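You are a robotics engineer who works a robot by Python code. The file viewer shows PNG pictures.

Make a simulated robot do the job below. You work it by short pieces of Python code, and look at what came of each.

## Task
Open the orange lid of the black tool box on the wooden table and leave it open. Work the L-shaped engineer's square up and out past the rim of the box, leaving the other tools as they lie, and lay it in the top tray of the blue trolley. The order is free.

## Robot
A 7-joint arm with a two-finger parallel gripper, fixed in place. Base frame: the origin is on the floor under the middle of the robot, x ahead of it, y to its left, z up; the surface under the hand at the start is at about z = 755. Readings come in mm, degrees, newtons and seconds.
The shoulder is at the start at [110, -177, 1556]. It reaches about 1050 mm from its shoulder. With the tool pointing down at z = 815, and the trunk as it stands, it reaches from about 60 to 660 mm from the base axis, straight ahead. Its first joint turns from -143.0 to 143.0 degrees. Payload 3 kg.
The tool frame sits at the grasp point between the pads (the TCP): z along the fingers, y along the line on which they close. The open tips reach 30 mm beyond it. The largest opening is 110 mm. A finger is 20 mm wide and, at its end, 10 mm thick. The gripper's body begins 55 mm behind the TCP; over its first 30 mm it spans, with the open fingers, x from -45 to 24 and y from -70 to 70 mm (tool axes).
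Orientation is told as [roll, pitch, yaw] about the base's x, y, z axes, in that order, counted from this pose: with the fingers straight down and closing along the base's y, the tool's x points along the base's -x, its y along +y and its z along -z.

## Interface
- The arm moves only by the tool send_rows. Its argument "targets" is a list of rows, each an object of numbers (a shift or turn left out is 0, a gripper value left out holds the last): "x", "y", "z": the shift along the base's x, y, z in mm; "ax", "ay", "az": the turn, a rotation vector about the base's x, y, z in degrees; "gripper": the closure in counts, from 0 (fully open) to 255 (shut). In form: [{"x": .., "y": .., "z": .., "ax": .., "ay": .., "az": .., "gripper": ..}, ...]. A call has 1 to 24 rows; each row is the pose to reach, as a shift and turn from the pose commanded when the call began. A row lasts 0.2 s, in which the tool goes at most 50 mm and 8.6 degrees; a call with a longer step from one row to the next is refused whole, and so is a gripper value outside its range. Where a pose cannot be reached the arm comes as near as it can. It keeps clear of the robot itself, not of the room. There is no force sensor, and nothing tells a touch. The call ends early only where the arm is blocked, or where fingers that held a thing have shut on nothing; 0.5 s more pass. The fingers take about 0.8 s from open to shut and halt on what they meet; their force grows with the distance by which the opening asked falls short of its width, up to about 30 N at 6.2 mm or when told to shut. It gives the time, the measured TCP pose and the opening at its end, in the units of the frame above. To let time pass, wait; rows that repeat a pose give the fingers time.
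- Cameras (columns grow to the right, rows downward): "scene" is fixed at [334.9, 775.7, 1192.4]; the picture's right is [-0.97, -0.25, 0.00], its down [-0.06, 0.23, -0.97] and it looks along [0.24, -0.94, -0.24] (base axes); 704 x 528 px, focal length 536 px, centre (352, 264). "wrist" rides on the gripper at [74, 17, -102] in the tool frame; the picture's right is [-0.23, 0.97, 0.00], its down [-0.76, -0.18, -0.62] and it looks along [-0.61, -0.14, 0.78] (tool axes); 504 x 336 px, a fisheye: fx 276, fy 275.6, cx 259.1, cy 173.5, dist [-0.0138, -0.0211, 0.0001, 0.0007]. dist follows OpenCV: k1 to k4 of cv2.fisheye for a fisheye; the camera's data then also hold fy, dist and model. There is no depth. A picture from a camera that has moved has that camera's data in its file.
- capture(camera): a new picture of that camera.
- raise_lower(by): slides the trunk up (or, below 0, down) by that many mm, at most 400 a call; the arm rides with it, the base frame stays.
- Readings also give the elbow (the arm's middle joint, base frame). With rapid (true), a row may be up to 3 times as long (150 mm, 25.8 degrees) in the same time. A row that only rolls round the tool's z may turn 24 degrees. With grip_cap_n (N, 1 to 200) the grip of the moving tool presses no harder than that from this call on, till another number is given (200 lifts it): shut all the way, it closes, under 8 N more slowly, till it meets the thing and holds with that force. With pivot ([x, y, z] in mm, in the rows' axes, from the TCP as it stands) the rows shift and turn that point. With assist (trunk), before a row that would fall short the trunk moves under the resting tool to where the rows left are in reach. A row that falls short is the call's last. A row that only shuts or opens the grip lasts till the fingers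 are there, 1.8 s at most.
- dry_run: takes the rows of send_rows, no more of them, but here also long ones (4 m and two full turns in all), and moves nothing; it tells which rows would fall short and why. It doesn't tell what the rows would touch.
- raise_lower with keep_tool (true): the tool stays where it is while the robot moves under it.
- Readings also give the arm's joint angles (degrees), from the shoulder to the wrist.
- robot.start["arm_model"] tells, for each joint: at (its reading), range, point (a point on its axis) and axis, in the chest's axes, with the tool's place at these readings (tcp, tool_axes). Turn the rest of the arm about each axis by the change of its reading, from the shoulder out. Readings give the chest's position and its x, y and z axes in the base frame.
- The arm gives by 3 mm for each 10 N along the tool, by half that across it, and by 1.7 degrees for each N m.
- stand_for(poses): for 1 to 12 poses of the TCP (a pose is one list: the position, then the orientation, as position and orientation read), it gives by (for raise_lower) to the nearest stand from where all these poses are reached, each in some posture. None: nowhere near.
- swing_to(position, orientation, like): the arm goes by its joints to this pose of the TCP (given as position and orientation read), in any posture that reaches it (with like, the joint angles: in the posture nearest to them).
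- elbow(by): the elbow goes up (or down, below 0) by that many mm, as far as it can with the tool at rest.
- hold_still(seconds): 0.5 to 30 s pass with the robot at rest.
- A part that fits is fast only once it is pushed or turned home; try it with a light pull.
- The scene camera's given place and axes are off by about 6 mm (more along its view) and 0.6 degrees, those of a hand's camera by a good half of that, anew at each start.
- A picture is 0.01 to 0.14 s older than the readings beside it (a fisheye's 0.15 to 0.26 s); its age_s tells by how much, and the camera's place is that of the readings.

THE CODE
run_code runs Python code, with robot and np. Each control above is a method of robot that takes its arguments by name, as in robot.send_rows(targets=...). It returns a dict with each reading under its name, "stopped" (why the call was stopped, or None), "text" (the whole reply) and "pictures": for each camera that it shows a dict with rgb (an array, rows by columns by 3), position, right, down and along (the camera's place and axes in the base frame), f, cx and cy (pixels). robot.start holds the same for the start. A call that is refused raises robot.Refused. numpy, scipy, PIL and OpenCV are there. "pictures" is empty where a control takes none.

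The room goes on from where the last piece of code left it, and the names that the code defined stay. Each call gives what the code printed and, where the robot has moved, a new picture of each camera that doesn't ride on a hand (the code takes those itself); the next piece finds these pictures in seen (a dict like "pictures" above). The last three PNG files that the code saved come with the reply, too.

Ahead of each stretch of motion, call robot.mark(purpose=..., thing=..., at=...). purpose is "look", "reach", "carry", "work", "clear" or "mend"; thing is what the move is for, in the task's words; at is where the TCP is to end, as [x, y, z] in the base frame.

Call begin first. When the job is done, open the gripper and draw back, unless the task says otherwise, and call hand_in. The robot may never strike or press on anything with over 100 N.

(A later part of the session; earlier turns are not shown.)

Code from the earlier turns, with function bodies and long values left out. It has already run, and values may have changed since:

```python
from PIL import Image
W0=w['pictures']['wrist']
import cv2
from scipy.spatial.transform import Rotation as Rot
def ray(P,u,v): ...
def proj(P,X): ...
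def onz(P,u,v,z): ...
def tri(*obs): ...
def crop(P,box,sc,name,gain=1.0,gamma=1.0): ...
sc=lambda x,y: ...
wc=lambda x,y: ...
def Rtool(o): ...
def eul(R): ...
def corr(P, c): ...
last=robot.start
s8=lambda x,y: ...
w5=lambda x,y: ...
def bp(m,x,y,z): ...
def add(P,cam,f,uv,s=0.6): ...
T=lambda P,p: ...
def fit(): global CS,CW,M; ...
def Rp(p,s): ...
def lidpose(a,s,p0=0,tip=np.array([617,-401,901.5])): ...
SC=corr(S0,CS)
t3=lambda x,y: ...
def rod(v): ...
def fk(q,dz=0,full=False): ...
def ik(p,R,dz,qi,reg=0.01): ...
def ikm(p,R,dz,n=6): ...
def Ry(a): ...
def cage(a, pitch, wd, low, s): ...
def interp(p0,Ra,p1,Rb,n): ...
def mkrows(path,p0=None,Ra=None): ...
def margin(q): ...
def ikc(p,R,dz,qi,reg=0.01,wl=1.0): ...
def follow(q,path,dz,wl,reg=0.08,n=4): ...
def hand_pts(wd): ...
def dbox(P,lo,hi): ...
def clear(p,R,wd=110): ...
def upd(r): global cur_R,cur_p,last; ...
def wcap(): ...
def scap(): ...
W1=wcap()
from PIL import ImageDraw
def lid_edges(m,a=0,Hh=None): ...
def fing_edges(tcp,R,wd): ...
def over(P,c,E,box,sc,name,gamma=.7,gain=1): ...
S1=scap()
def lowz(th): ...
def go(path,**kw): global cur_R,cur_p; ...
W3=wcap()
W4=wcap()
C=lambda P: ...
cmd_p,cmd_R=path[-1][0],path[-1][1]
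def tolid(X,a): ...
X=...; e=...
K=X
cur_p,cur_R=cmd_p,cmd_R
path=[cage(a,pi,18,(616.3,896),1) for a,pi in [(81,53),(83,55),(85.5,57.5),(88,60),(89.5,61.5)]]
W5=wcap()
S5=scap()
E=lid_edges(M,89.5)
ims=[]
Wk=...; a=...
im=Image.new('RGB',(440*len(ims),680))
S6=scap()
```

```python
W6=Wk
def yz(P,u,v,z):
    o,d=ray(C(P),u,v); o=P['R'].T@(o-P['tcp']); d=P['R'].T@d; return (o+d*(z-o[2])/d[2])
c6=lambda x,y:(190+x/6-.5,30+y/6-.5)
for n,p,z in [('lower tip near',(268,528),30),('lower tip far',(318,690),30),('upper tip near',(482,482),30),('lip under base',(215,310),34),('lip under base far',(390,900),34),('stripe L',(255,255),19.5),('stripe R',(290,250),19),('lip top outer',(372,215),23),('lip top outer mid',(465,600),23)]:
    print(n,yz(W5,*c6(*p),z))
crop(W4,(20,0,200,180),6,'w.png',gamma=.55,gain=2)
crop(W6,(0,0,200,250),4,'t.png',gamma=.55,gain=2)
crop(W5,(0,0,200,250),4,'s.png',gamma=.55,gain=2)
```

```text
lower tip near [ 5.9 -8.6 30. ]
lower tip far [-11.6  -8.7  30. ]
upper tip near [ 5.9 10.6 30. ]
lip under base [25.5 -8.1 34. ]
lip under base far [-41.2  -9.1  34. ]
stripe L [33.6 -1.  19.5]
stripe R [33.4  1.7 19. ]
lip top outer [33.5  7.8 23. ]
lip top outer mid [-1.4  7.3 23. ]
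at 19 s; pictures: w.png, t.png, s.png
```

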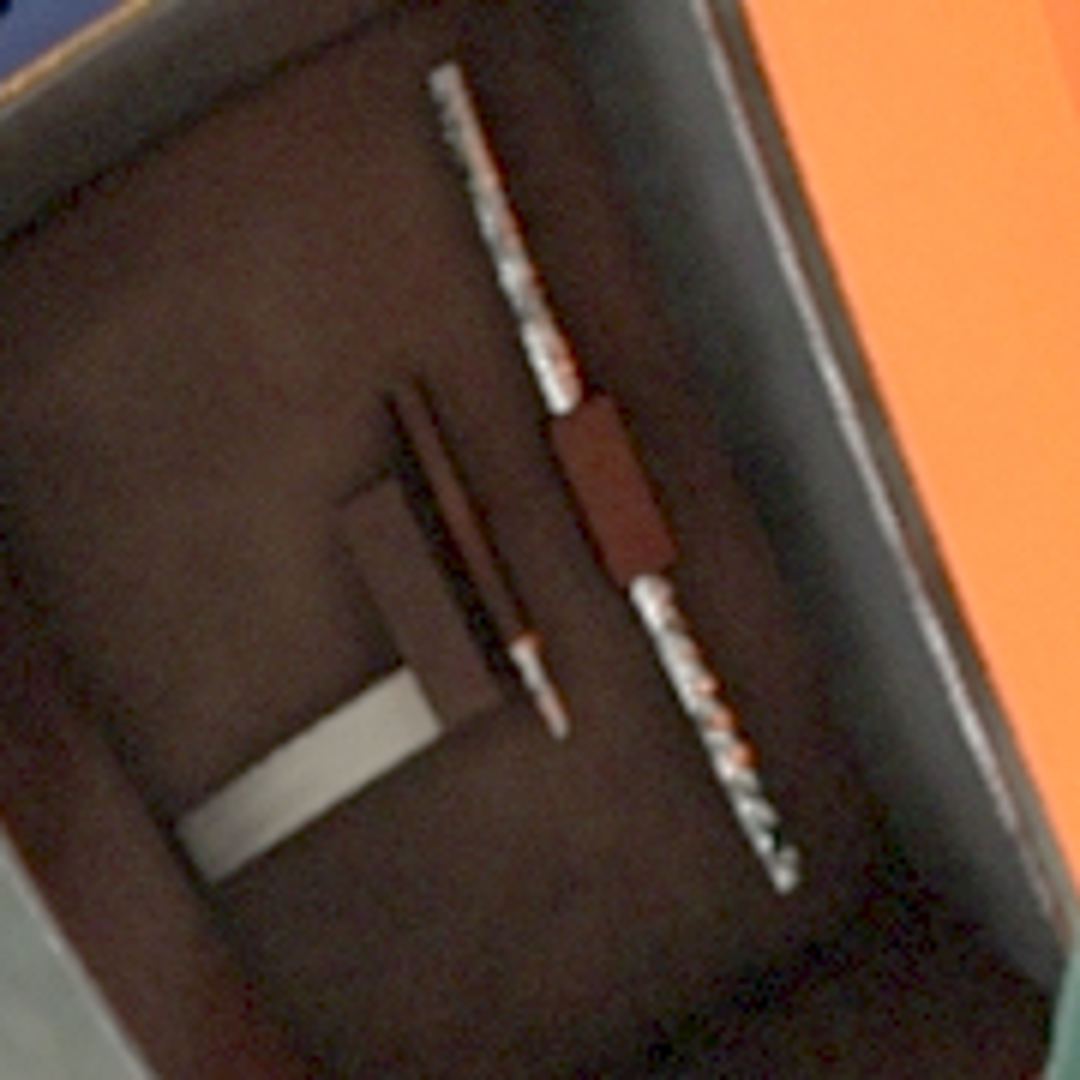

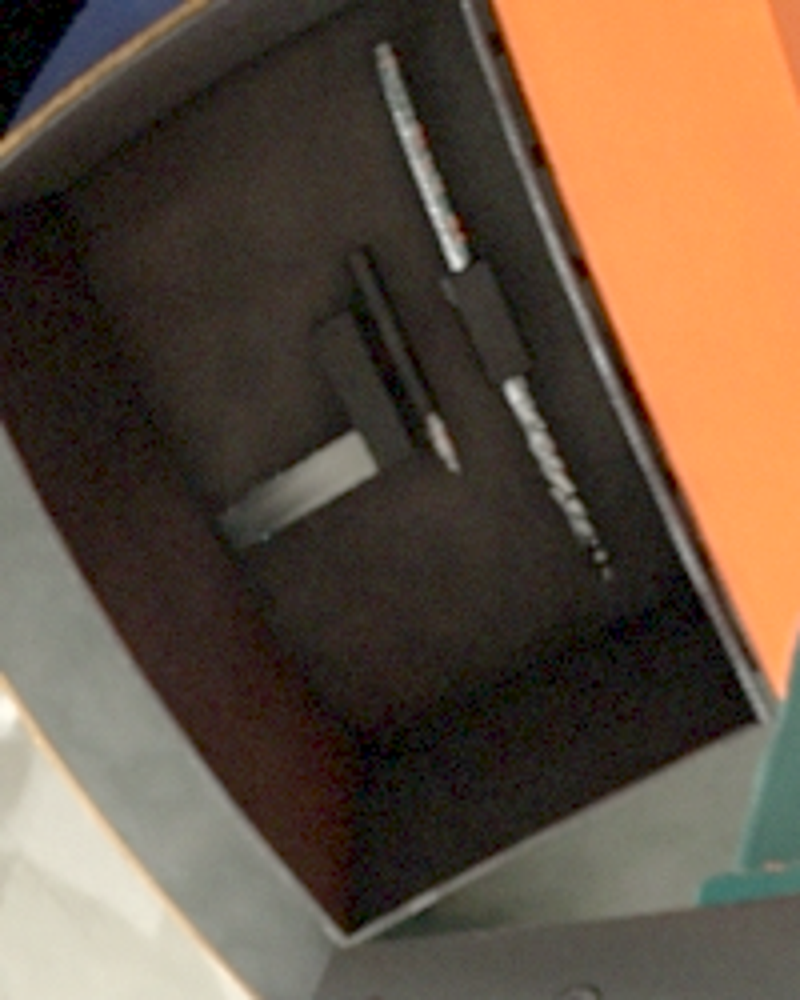

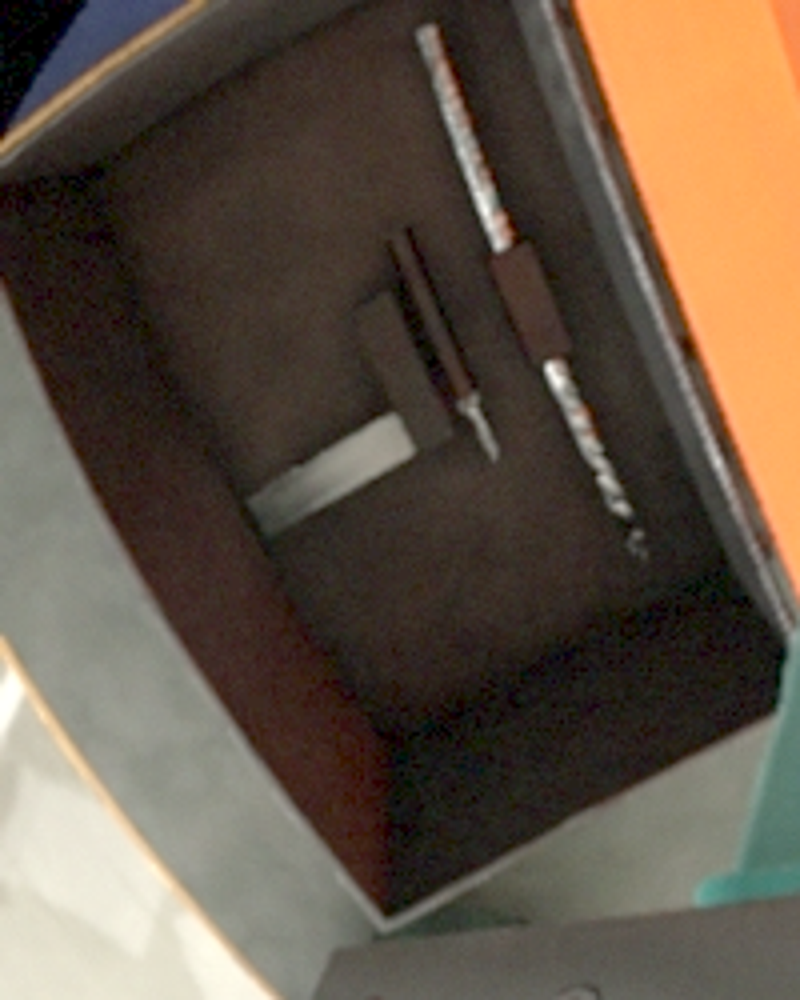

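```python
p3=lambda x,y:(C(W3),30+x/5-.5,y/5-.5)
p4=lambda x,y:(C(W4),20+x/6-.5,y/6-.5)
p5=lambda x,y:(C(W5),x/4-.5,y/4-.5)
p6=lambda x,y:(C(W6),x/4-.5,y/4-.5)
print('blade root +y',tri(p3(476,495),p4(408,668),p5(397,414),p6(359,431)))
print('blade root -y',tri(p3(510,553),p4(446,729),p5(418,453),p6(379,468)))
print('blade tip +y',onz(*p4(175,828),766),'blade tip -y',onz(*p4(211,884),766))
print('stock +y front',tri(p3(418,345),p4(340,508),p5(358,306),p6(316,326)))
print('stock +y back',tri(p3(474,312),p4(396,477),p5(390,290),p6(350,310)))
print('stock -y back',tri(p3(566,520),p4(502,696),p5(452,435),p6(412,452)))
print('punch tip',tri(p3(606,558),p4(562,738),p5(495,462),p6(457,471)))
print('punch neck',tri(p3(577,468),p4(523,638),p5(468,397),p6(433,415)))
print('punch end',tri(p3(482,228),p4(405,385),p5(400,230),p6(357,250)))
print('wrench a',tri(p3(622,262),p4(568,410),p5(504,248),p6(459,269)))
print('wrench b',tri(p3(680,418),p4(646,578),p5(554,360),p6(513,378)))
print('rim corner',onz(*p5(386,918),890),onz(*p6(343,935),890),onz(*p6(757,718),890))
def ortho(P,z,x0=610,x1=840,y0=-570,y1=-230,s=3,gain=2,gamma=.55,cc=None):
    xs=np.arange(x1,x0,-1/s);ys=np.arange(y1,y0,-1/s)
    X,Y=np.meshgrid(xs,ys,indexing='ij');uv=proj(corr(P,CW if cc is None else cc),np.stack([X,Y,np.full_like(X,z)],-1)).astype(np.float32)
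    a=cv2.remap(P['rgb'],uv[...,0],uv[...,1],cv2.INTER_CUBIC)/255
    im=Image.fromarray((np.clip(a*gain,0,1)**gamma*255).astype(np.uint8));d=ImageDraw.Draw(im)
    st=20 if s>=2.5 else 50
    for x in range(int(np.ceil(x0/st))*st,x1,st):
        d.text((0,(x1-x)*s-5),str(x),fill=(0,255,255))
        for y in range(int(np.ceil(y0/st))*st,y1,st): d.ellipse([(y1-y)*s-1,(x1-x)*s-1,(y1-y)*s+1,(x1-x)*s+1],fill=(0,255,255))
    for y in range(int(np.ceil(y0/st))*st,y1,st): d.text(((y1-y)*s-10,0),str(y),fill=(0,255,255))
    return im
ortho(W4,770).save('w.png');ortho(W3,770).save('t.png')
```

```text
blade root +y (array([ 717.5, -417.5,  769. ]), [0.3, 1.9, 2.2, 0.7])
blade root -y (array([ 718.7, -436.6,  771.5]), [0.6, 1.1, 2.0, 1.6])
blade tip +y [ 637.6 -416.6  766. ] blade tip -y [ 638.4 -435.8  766. ]
stock +y front (array([ 720.2, -369.3,  767.1]), [2.0, 1.9, 1.8, 1.8])
stock +y back (array([ 736.8, -369.4,  773. ]), [0.8, 1.6, 1.3, 1.0])
stock -y back (array([ 736.2, -435.8,  777.8]), [0.6, 1.2, 1.7, 1.1])
punch tip (array([ 746.9, -456.8,  767.2]), [0.5, 1.3, 3.0, 2.7])
punch neck (array([ 748.9, -426.6,  769.9]), [0.3, 1.4, 1.4, 1.1])
punch end (array([ 749.1, -348.6,  770.7]), [0.8, 1.9, 1.8, 1.2])
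wrench a (array([ 785.2, -376.2,  773.5]), [1.0, 1.4, 1.4, 1.0])
wrench b (array([ 786.9, -429.4,  769.3]), [0.8, 1.7, 1.5, 1.0])
rim corner [ 634.2 -556.9  890. ] [ 633.7 -555.7  890. ] [ 821.9 -555.4  890. ]
at 19 s; pictures: w.png, t.png
```

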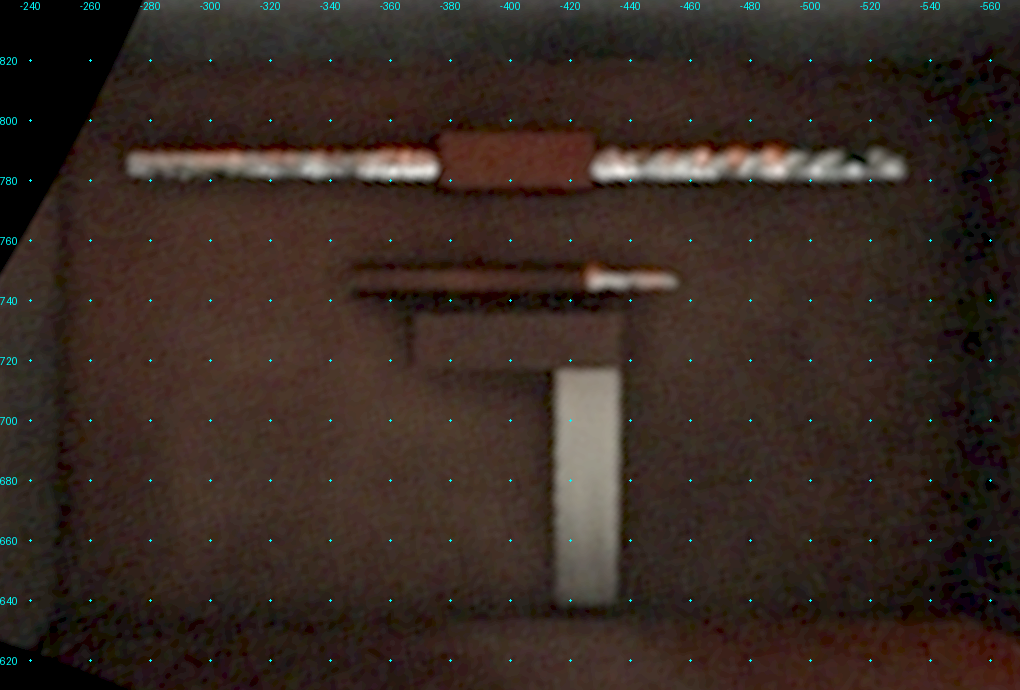

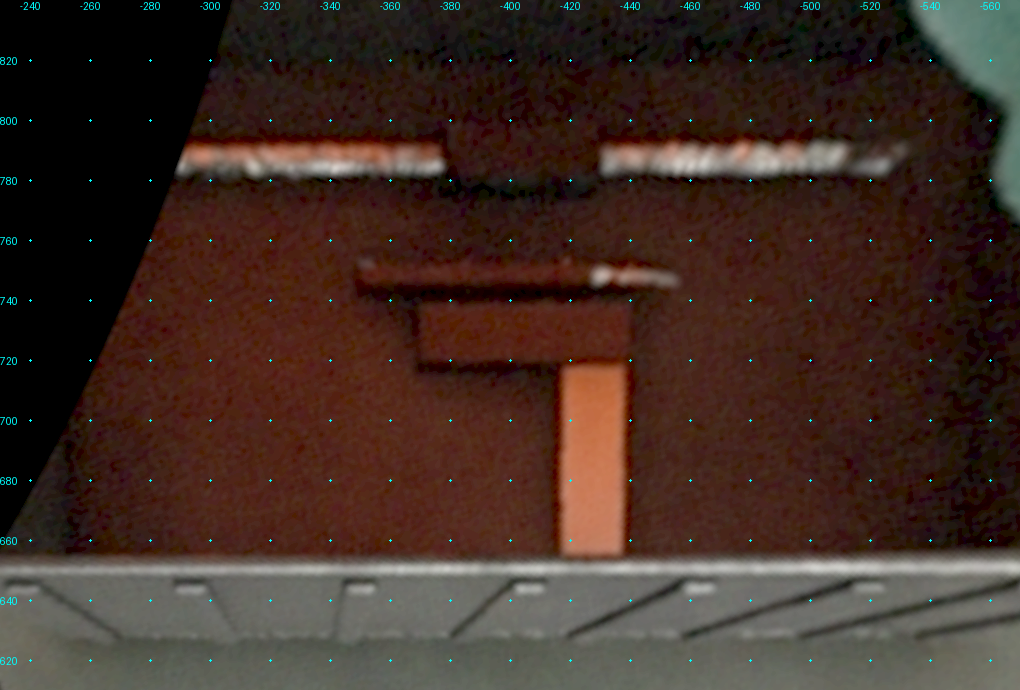

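```python
def ony(P,u,v,y):
    o,d=ray(P,u,v); return o+d*(y-o[1])/d[1]
for n,p in dict(low=(768,137),right=(825,50),lowleft=(700,108),left=(650,45)).items():
    for y in (-330,-345,-360):
        X=ony(SC,290+p[0]/10-.5,p[1]/10-.5,y); print(n,y,W0['R'].T@(X-W0['tcp']))
a=crop(S1,(360,105,440,165),8,'a.png');b=crop(S6,(235,50,325,150),8,'a.png');
im=Image.new('RGB',(1360,800));im.paste(a,(0,0));im.paste(b,(640,0));im.save('a.png')
for z in (600,620,640):
    print(z,[onz(*t3(*p),z) for p in [(36,340),(376,67),(1076,159),(790,472),(975,474)]])
crop(W0,(320,0,440,115),8,'w.png',gamma=.6)
```

```text
low -330 [ 90.5  32.2 -93.1]
low -345 [ 87.2  17.2 -96.1]
low -360 [ 83.8   2.1 -99. ]
right -330 [ 101.7   32.2 -108.2]
right -345 [  98.5   17.2 -111.4]
right -360 [  95.3    2.2 -114.6]
lowleft -330 [ 76.8  32.1 -98.9]
lowleft -345 [  73.3   17.1 -102. ]
lowleft -360 [  69.8    2.1 -105. ]
left -330 [  66.7   32.1 -110.7]
left -345 [  63.    17.1 -113.9]
left -360 [  59.4    2.1 -117.1]
600 [array([1018.9,  126.9,  600. ]), array([1018.3, -211.7,  600. ]), array([ 476.1, -216.9,  600. ]), array([568.8, 118.2, 600. ]), array([477.2,  95.9, 600. ])]
620 [array([995.6, 148.9, 620. ]), array([ 995.1, -178.2,  620. ]), array([ 471.2, -183.2,  620. ]), array([560.8, 140.5, 620. ]), array([472.2, 119. , 620. ])]
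640 [array([972.3, 170.9, 640. ]), array([ 971.8, -144.7,  640. ]), array([ 466.3, -149.6,  640. ]), array([552.8, 162.8, 640. ]), array([467.3, 142. , 640. ])]
at 19 s; pictures: a.png, w.png
```

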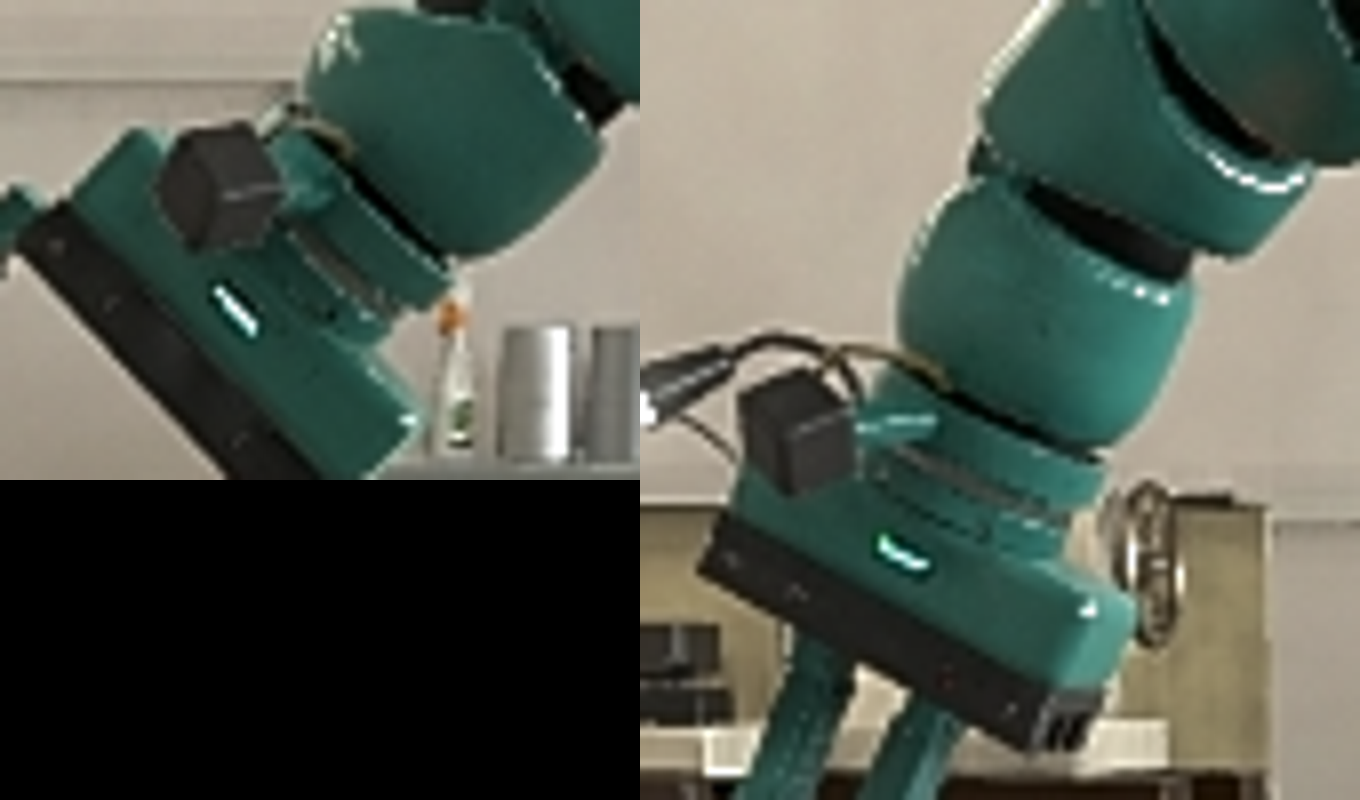

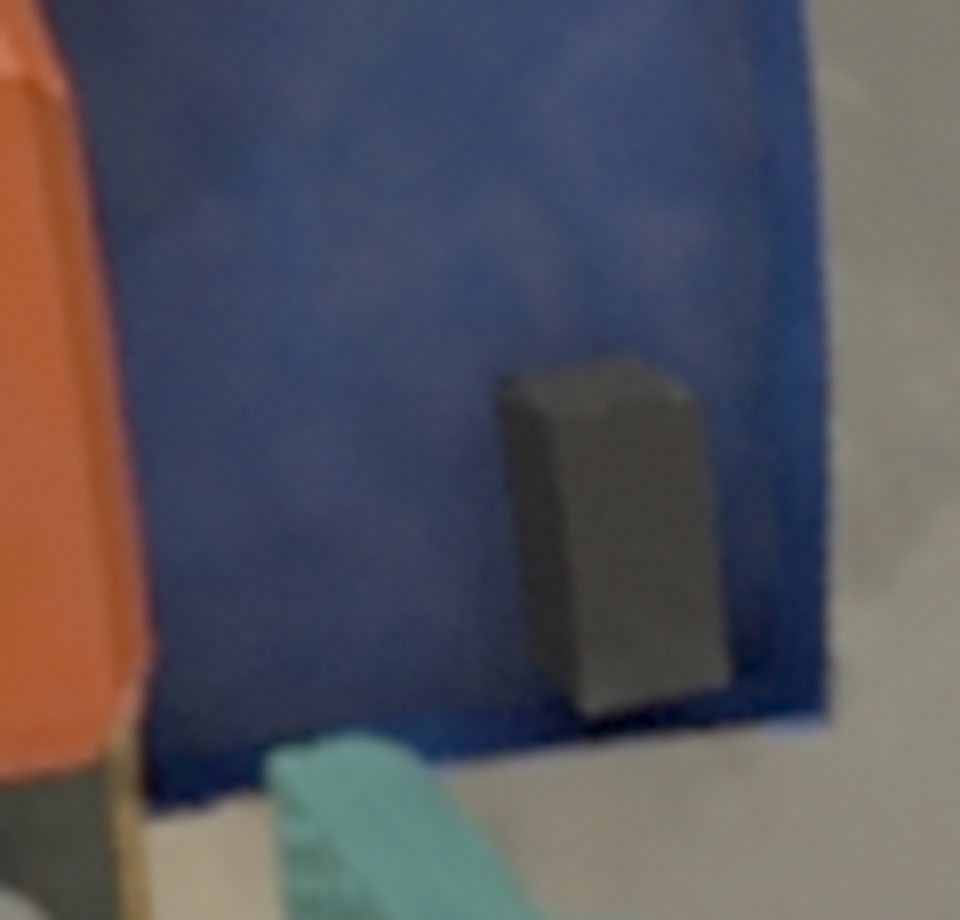

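```python
def Rd(yaw,tilt): return Ry(tilt)@Rtool([0,0,yaw])   # tilt>0: top of the tool leans to +x
print(Rd(0,5)[:,2].round(2).tolist())
pe,Re=cage(100,62,18,(616.3,896),1)
for yaw,tilt in [(0,5),(-179.9,-8)]:
  for drop in (300,350,400):
    pp=[(pe,Re),(pe-45*Re[:,2],Re),(np.array([726,-403,850.+drop]),Rd(yaw,tilt)),(np.array([726,-403,796.+drop]),Rd(yaw,tilt)),(np.array([730,-403,960.+drop]),Rd(yaw,tilt)),(np.array([700,-30,960.+drop]),Rd(yaw,tilt)),(np.array([680,-30,600.+drop]),Rd(yaw,tilt))]
    print(yaw,tilt,drop,robot.dry_run(targets=mkrows(pp))['text'])
    qs,em=follow(np.array(last['joint angles']),pp,0,1.0,n=5); print(round(em,1),[round(margin(q)) for q in qs[::5]],qs[20],qs[-1])
```

```text
[-0.09, 0.0, -1.0]
0 5 300 every row is in reach
8.3 [29, 35, 16, 0, 9, 0, 6, 31] [ 12.6  25.3   7.4   6.8   1.4 -36.  -26.8] [-12.8  18.8   1.6   6.3   2.7 -28.8   9.7]
0 5 350 would fall short: row 6 (row 6: joint 2, 6 at its end (1 is at the shoulder); short by 188.0 mm and 0.0 degrees; another posture of the arm reaches the last pose; with assist the robot looks for a place from which the rows are in reach)
8.3 [29, 35, 16, 0, 9, 0, 1, 35] [ 10.2  27.8   9.    5.   -0.3 -36.  -28.3] [-23.4  22.    9.4   2.4   8.2 -27.2   4.2]
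0 5 400 would fall short: row 5, 6, 7 (row 5: joint 2, 6 at its end (1 is at the shoulder); short by 25.0 mm and 0.0 degrees; another posture of the arm reaches the last pose; with assist the robot looks for a place from which the rows are in reach)
19.1 [29, 35, 16, 0, 9, 0, 0, 32] [ 11.5  30.4   7.9   3.2  -2.7 -36.1 -28.1] [-31.2  23.9  15.2   1.3   9.3 -28.2   0.4]
-179.9 -8 300 would fall short: row 6, 7 (row 6: joint 3, 6 at its end (1 is at the shoulder); short by 266.0 mm and 0.0 degrees; another posture of the arm reaches the last pose; with assist the robot looks for a place from which the rows are in reach)
16.1 [29, 35, 16, 3, 13, 0, 0, 0] [ -3.   22.5  21.7   9.6  20.8 -34.7 148.9] [-31.3  20.1  15.7   0.3  21.  -18.9 172. ]
-179.9 -8 350 would fall short: row 6, 7 (row 6: joint 3, 6 at its end (1 is at the shoulder); short by 218.0 mm and 0.0 degrees; another posture of the arm reaches the last pose; with assist the robot looks for a place from which the rows are in reach)
8.6 [29, 35, 16, 0, 10, 0, 0, 0] [ -5.8  25.   23.4   8.5  16.8 -35.5 146.3] [-37.5  22.   19.8  -0.6  19.  -20.3 172. ]
-179.9 -8 400 would fall short: row 6, 7 (row 6: joint 2, 6 at its end (1 is at the shoulder); short by 210.0 mm and 0.0 degrees; another posture of the arm reaches the last pose; with assist the robot looks for a place from which the rows are in reach)
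8.3 [29, 35, 16, 0, 10, 0, 0, 0] [ -6.7  28.2  23.2   6.7   9.4 -35.5 143.7] [-43.3  23.8  23.7  -0.8  16.1 -22.1 172. ]
at 19 s; pictures: scene
```

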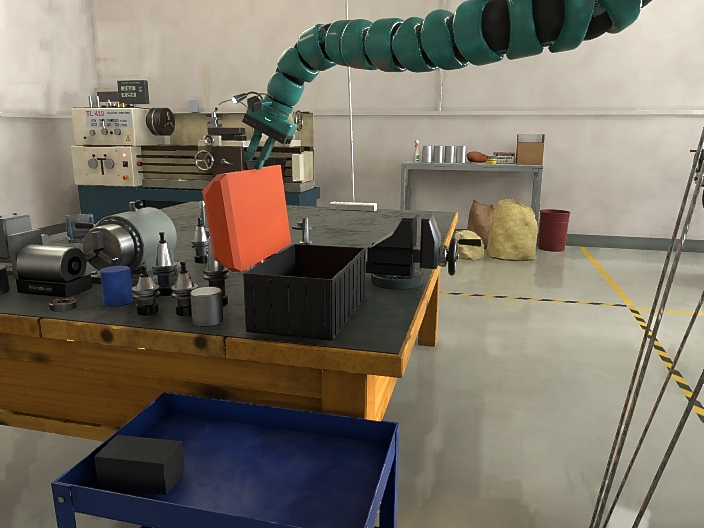

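```python
for drop in (150,200,250):
    pp=[(pe,Re),(pe-45*Re[:,2],Re),(np.array([726,-403,1165.]),Rd(0,3)),(np.array([726,-403,796.+drop]),Rd(0,5)),(np.array([730,-403,960.+drop]),Rd(0,5)),(np.array([700,-30,960.+drop]),Rd(0,5)),(np.array([660,-30,595.+drop]),Rd(0,5))]
    print(drop,robot.dry_run(targets=mkrows(pp))['text'])
    qs,em=follow(np.array(last['joint angles']),pp,0,1.0,n=5); print(round(em,1),[round(margin(q)) for q in qs[::5]],qs[20],qs[-1],fk(qs[20],-drop,True)[2][2:6].tolist())
print(robot.stand_for(poses=[[726,-403,796,0,5,0]])['text'])
print(robot.stand_for(poses=[[726,-403,796,0,5,0],[660,-30,595,0,5,0],[730,-403,960,0,5,0]])['text'])
```

```text
150 would fall short: row 4, 5, 7 (row 4: the arm can't take that pose from this posture; short by 41.0 mm and 0.0 degrees; the last pose is in reach with the trunk moved by -100.0 mm; with assist the robot looks for a place from which the rows are in reach)
62.4 [29, 35, 16, 0, 23, 19, 19, 48] [ 28.9  19.6  -4.8   8.7  -6.6 -31.3 -21.1] [ -4.2  12.7  -4.    8.7  -4.9 -22.9  10.7] [[306.18877863445067, -244.62044545867388, 1191.5129779338042], [532.8204829046499, -320.73653848190185, 1091.5632509092086], [593.5574539885595, -344.0336179261037, 1095.8067130856552], [712.596756363876, -392.67100815242554, 998.7778915901645]]
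200 would fall short: row 7 (row 7: the arm can't take that pose from this posture; short by 24.0 mm and 0.0 degrees; the last pose is in reach with the trunk moved by -50.0 mm; with assist the robot looks for a place from which the rows are in reach)
33.6 [29, 35, 16, 0, 16, 17, 12, 40] [ 28.7  21.1  -4.9   8.7  -6.1 -33.7 -21. ] [ -4.5  14.1  -4.2   8.7  -5.1 -25.6  11.3] [[310.5951570371583, -246.2196575580947, 1150.121172375817], [544.066883138929, -324.9958825233205, 1069.9289447573112], [604.3982312286143, -347.7789632483754, 1079.4578809845264], [730.569681906711, -398.7372066543342, 993.2339751417423]]
250 every row is in reach
8.4 [29, 35, 16, 0, 11, 5, 12, 32] [ 21.4  23.1   0.7   8.1  -1.5 -35.4 -23.2] [ -5.5  15.7  -3.8   8.5  -4.1 -28.3  11.7] [[322.2400721084758, -221.99405643550173, 1111.3490580109687], [555.23438664725, -320.54206280377645, 1055.246346974364], [614.1189475022793, -345.1717707076419, 1068.5026104107749], [742.6229094222232, -402.85553472328576, 990.3370200818972]]
by: -400.0
by: -300.0
at 19 s; pictures: scene
```

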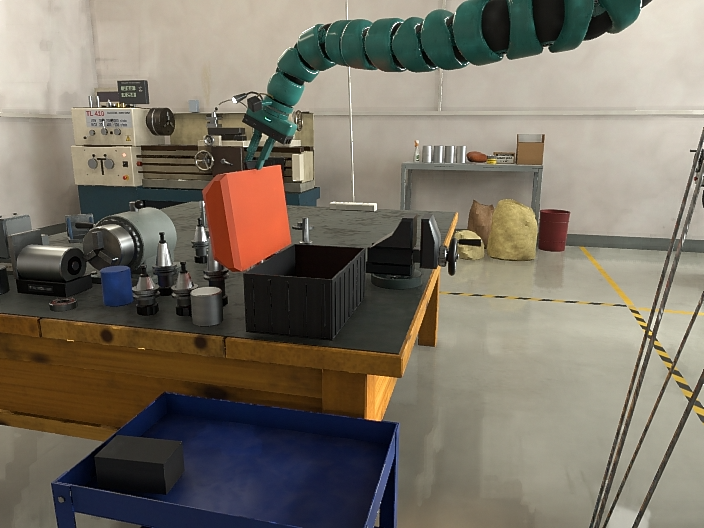

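```python
path=[cage(98.7,62.5,18,(616,896),1),cage(100,62,18,(615.7,896),1)]
r=go(path)
pe,Re=path[-1]
hov=np.array([725,-403,1185.]);Rg=Rd(0,5)
path=[(pe-6*Re[:,2],Re,18),(pe-20*Re[:,2],Re,40),(pe-40*Re[:,2],Re,70)]
a0=pe-40*Re[:,2]
us=np.r_[np.linspace(0,1,14)[1:-1],0.975,1]
rv=Rot.from_matrix(Rg@Re.T).as_rotvec()
path+=[(a0+(hov-a0)*u,Rot.from_rotvec(rv*u).as_matrix()@Re,92) for u in us]
d=robot.dry_run(targets=mkrows(path));print(d['text'])
if not d.get('would fall short'):
    robot.mark(purpose='reach',thing="engineer's square",at=[725,-403,797])
    go(path)
S7=scap();over(S7,CS,lid_edges(M,100),(180,100,400,350),4,'s.png')
W7=wcap();crop(W7,(0,0,504,336),2,'w.png',gamma=.6)
```

```text
time_s: 19.2
position: [864.0, -400.9, 1131.4]
orientation: [27.8, 0.0, -90.1]
gripper_width: 18.8
joint angles: [-1.9, 28.2, 14.7, 2.3, 15.8, -23.3, 61.0]
elbow: [556.9, -308.0, 1359.3]
joints allow a turn about the tool's z of: [110.0, -240.0]
trunk travel left (down, up): [-863.0, 27.0]
chest position: [3.3, -4.5, 1470.9]
chest axes: [[1.0, 0.0001, -0.0024], [-0.0001, 1.0, 0.002], [0.0024, -0.002, 1.0]]
miss [-0.4  0.1 -1.2]
every row is in reach
time_s: 23.2
position: [725.8, -404.0, 1183.2]
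orientation: [0.2, 4.8, 0.0]
gripper_width: 91.3
joint angles: [-8.7, 31.0, 18.9, 3.2, -4.1, -36.4, -30.3]
elbow: [550.3, -289.7, 1422.8]
joints allow a turn about the tool's z of: [200.0, -140.0]
trunk travel left (down, up): [-863.0, 27.0]
chest position: [3.5, -3.0, 1474.2]
chest axes: [[1.0, 0.0, -0.0024], [0.0, 1.0, 0.002], [0.0024, -0.002, 1.0]]
miss [ 0.8 -1.  -1.8]
at 23 s; pictures: scene, s.png, w.png
```

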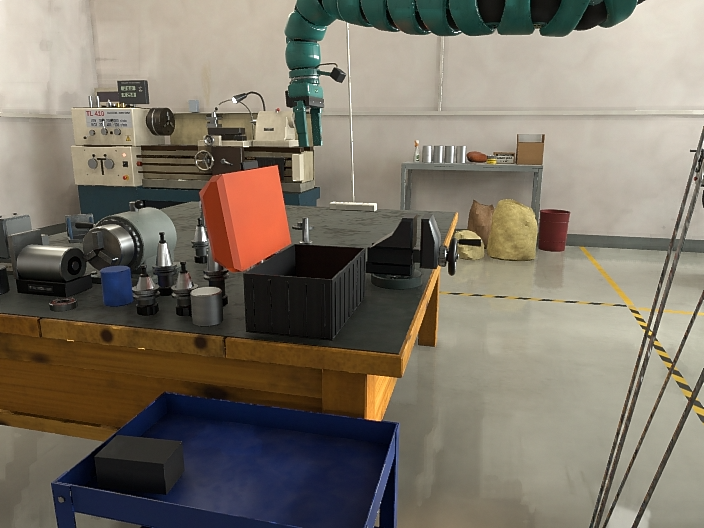

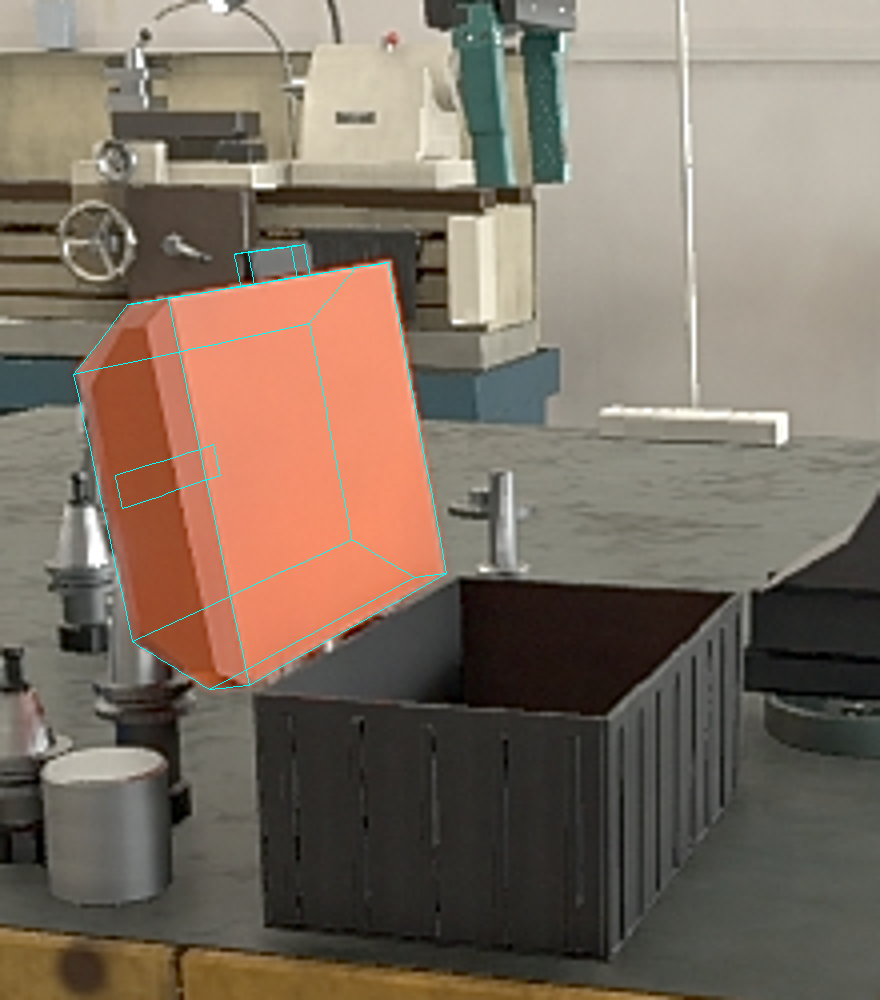

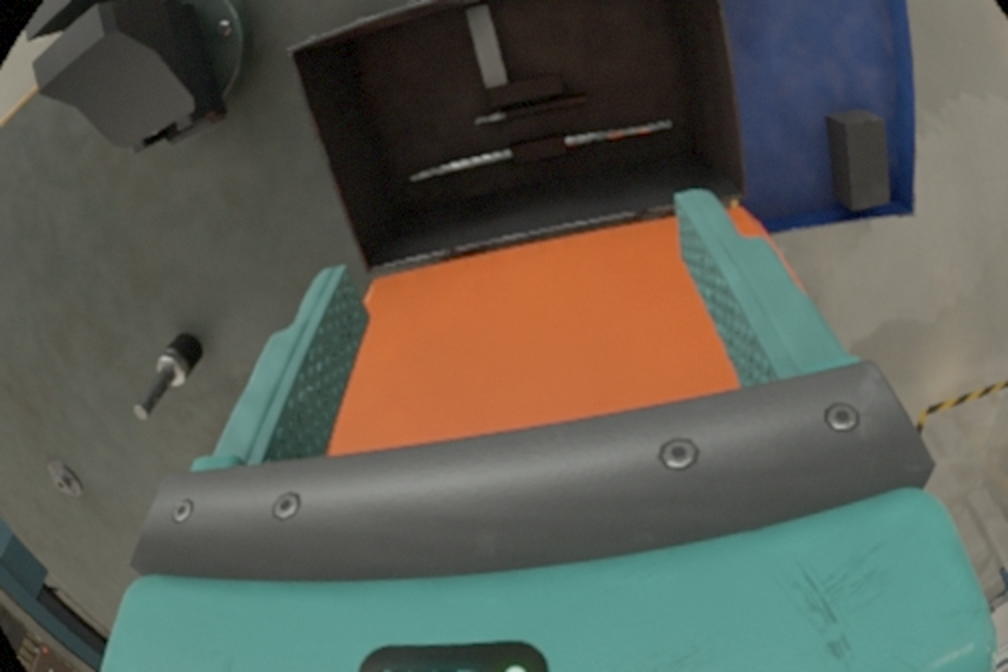

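```python
robot.mark(purpose='reach',thing="engineer's square",at=[725,-403,797])
upd(robot.raise_lower(by=-290))
W8=wcap();crop(W8,(0,0,504,336),2,'w.png',gamma=.6)
ortho(W8,773,680,810,-480,-320,6,gain=1.5).save('t.png')
S8=scap();over(S8,CS,fing_edges(cur_p,cur_R,91),(220,150,400,350),5,'s.png')
```

```text
time_s: 24.9
position: [725.5, -403.1, 1171.5]
orientation: [0.2, 4.8, -0.1]
gripper_width: 91.3
joint angles: [-8.8, 30.7, 19.0, 2.9, -3.7, -35.8, -30.1]
elbow: [556.2, -291.4, 1420.0]
out of reach, approached as far as the arm can: row 1
trunk travel left (down, up): [-867.0, 23.0]
chest position: [3.4, -2.8, 1474.2]
chest axes: [[1.0, 0.0, -0.0024], [0.0, 1.0, 0.0019], [0.0024, -0.0019, 1.0]]
at 25 s; pictures: scene, w.png, t.png, s.png
```

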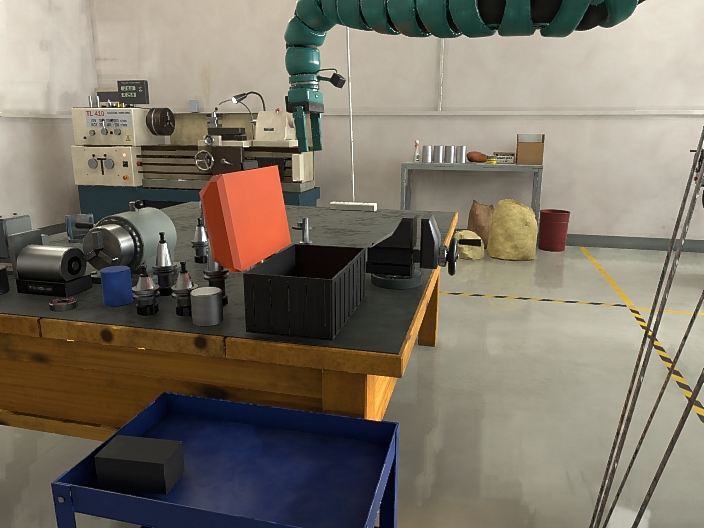

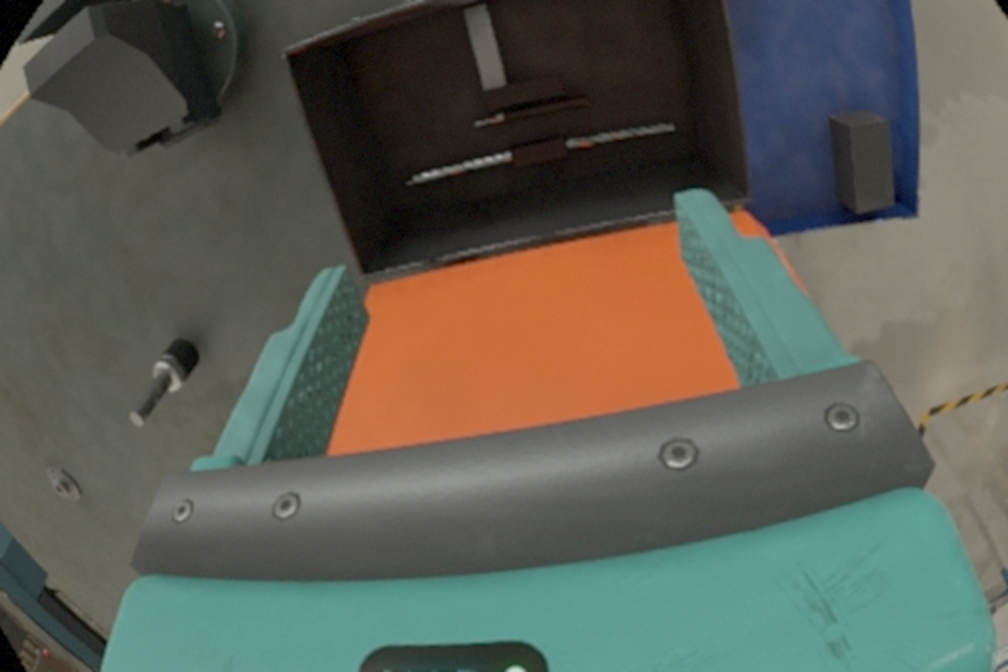

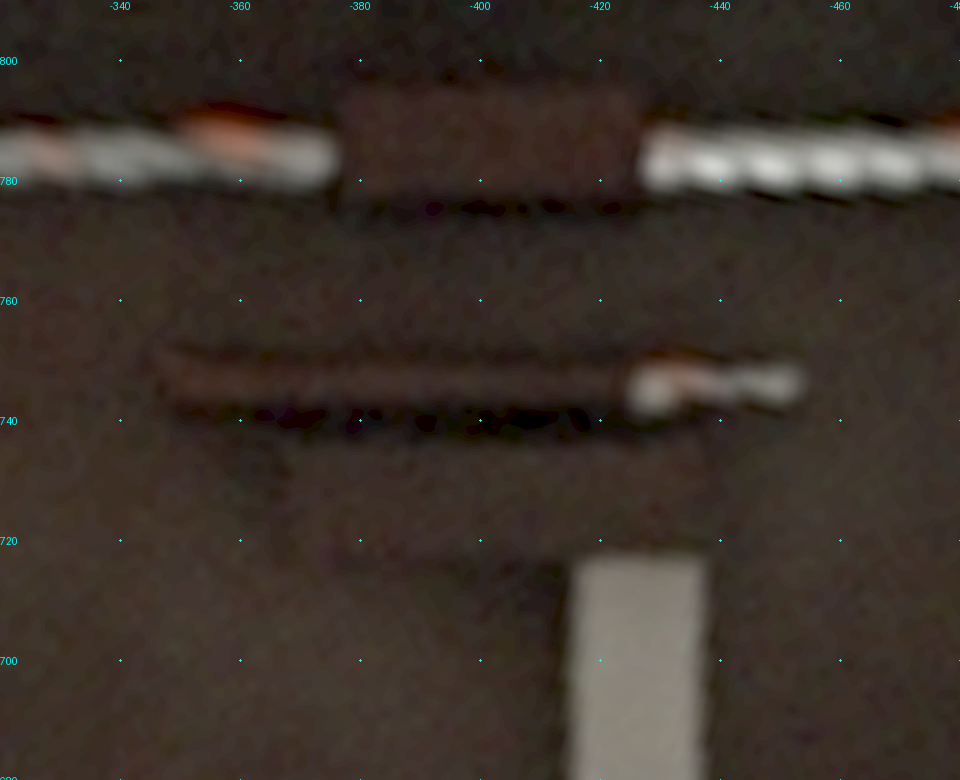

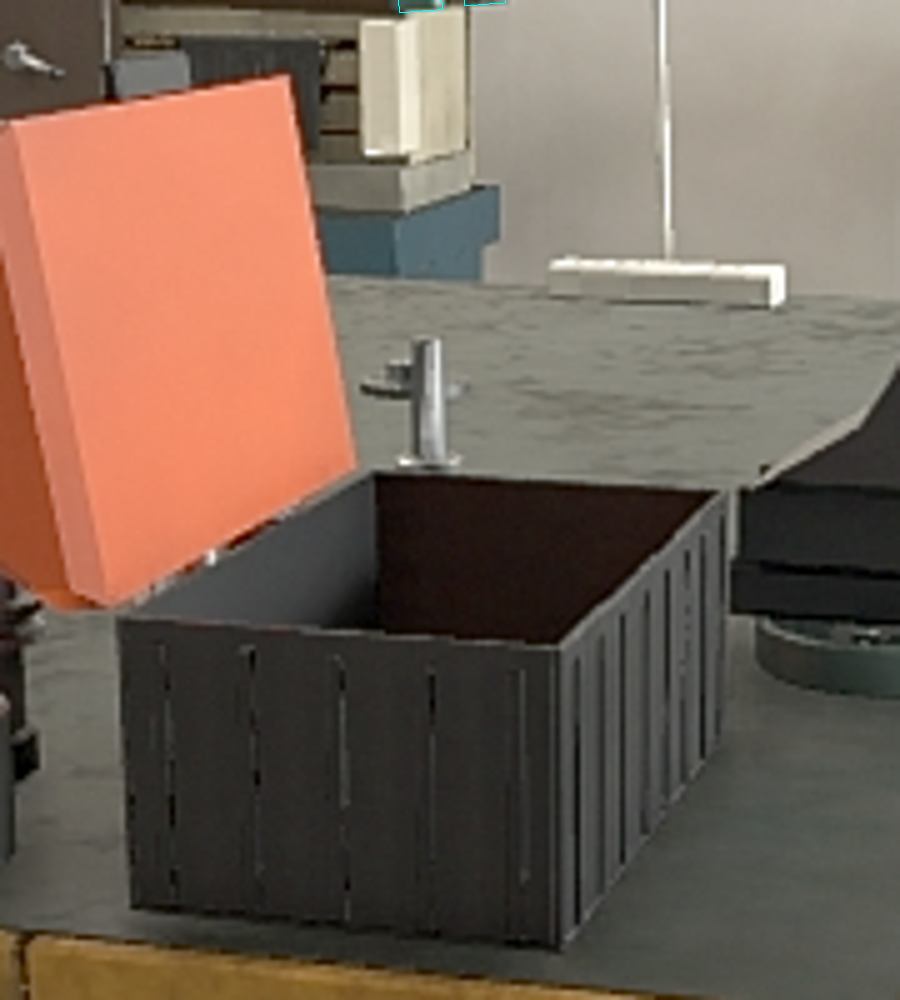

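```python
path=[(np.array([724,-403,z]),Rd(0,t_)) for z,t_ in [(1160,4.5),(1140,3.5),(1125,3)]]
print(robot.dry_run(targets=mkrows(path))['text'])
robot.mark(purpose='reach',thing="engineer's square",at=[725,-403,797])
go(path)
upd(robot.raise_lower(by=-255))
W8=wcap();crop(W8,(0,0,504,336),2,'w.png',gamma=.6)
ortho(W8,773,680,810,-480,-320,6,gain=1.5).save('t.png')
S8=scap();over(S8,CS,fing_edges(cur_p,cur_R,91),(220,150,400,350),5,'s.png')
```

```text
every row is in reach
time_s: 26.0
position: [724.7, -401.5, 1126.3]
orientation: [-0.1, 2.8, 0.0]
gripper_width: 91.3
joint angles: [-13.0, 31.5, 22.1, -0.3, -4.6, -31.4, -31.3]
elbow: [551.2, -288.2, 1409.8]
joints allow a turn about the tool's z of: [200.0, -150.0]
trunk travel left (down, up): [-867.0, 23.0]
chest position: [4.2, -2.3, 1471.3]
chest axes: [[1.0, -0.0001, -0.0024], [0.0001, 1.0, 0.0018], [0.0024, -0.0018, 1.0]]
miss [0.7 1.5 1.3]
time_s: 29.8
position: [724.0, -403.7, 871.4]
orientation: [-0.2, 2.8, -0.1]
gripper_width: 91.3
joint angles: [-12.7, 31.6, 21.9, -0.4, -4.8, -31.4, -31.2]
elbow: [550.1, -287.4, 1154.2]
trunk travel left (down, up): [-608.0, 282.0]
chest position: [3.5, -2.3, 1215.1]
chest axes: [[1.0, 0.0, -0.0023], [0.0, 1.0, 0.0019], [0.0023, -0.0019, 1.0]]
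at 30 s; pictures: scene, w.png, t.png, s.png
```

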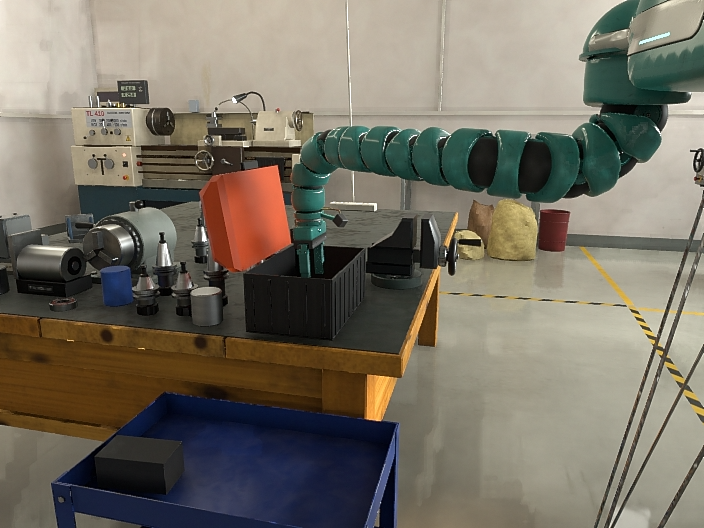

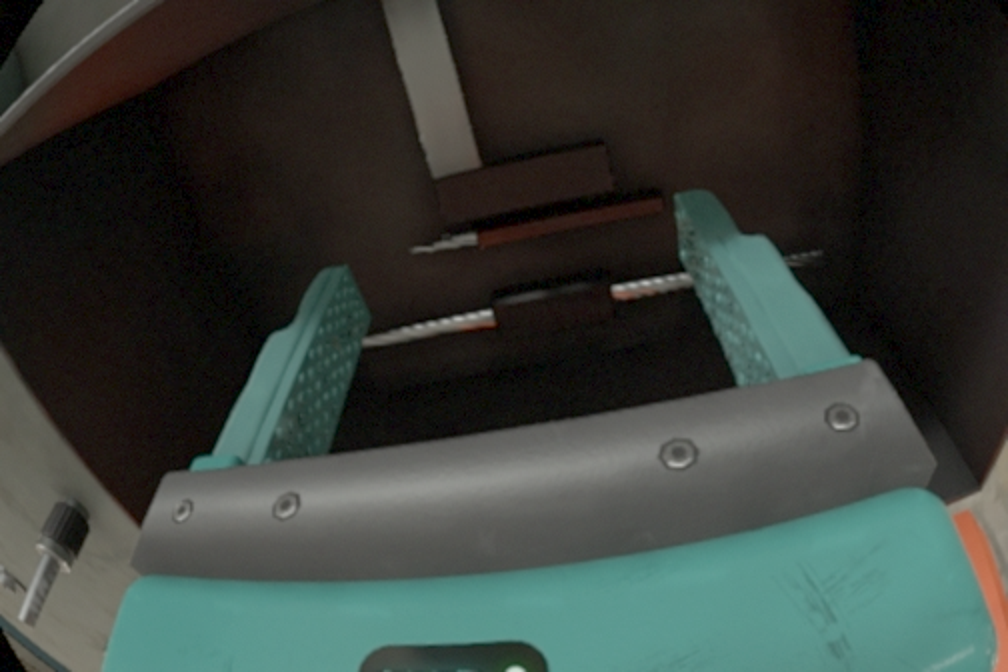

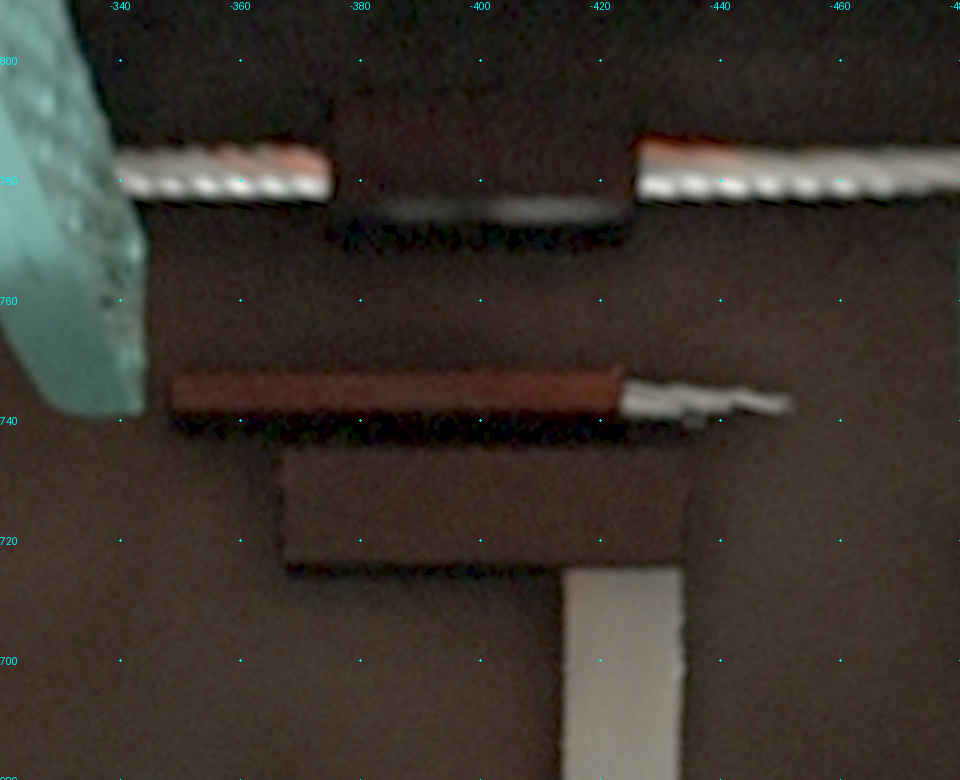

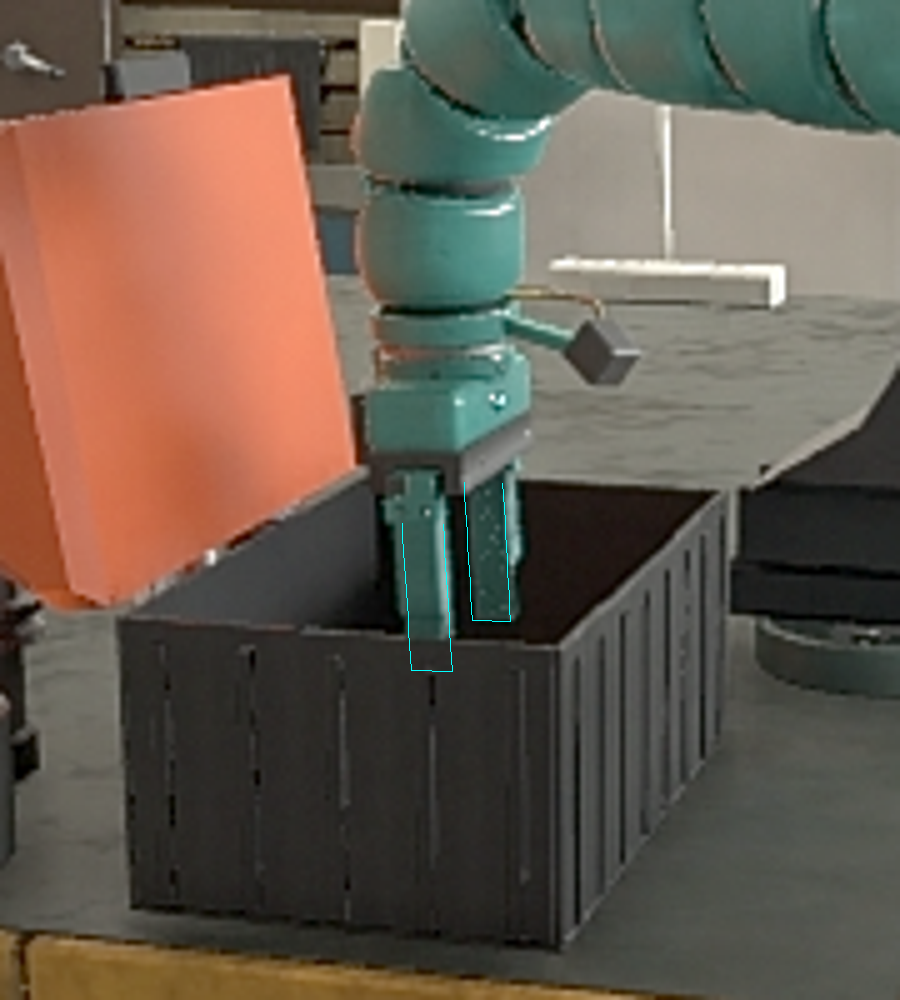

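```python
def wavg(n=5):
    Ps=[wcap() for i in range(n)];P=Ps[0];P['rgb']=np.mean([p['rgb'] for p in Ps],0).round().astype(np.uint8);return P
W8=wavg()
crop(W8,(185,55,345,175),8,'w.png',gamma=.55,gain=2)
crop(W7,(195,0,345,100),8,'t.png',gamma=.55,gain=2)
print(W8['position'],W8['tcp'],W8['R'].T@(W8['position']-W8['tcp']),W4['R'].T@(W4['position']-W4['tcp']))
```

```text
[ 654.6 -385.2  976.3] [ 724.  -403.7  871.4] [  74.5   18.  -101.4] [  74.3   16.4 -101. ]
at 30 s; pictures: w.png, t.png
```

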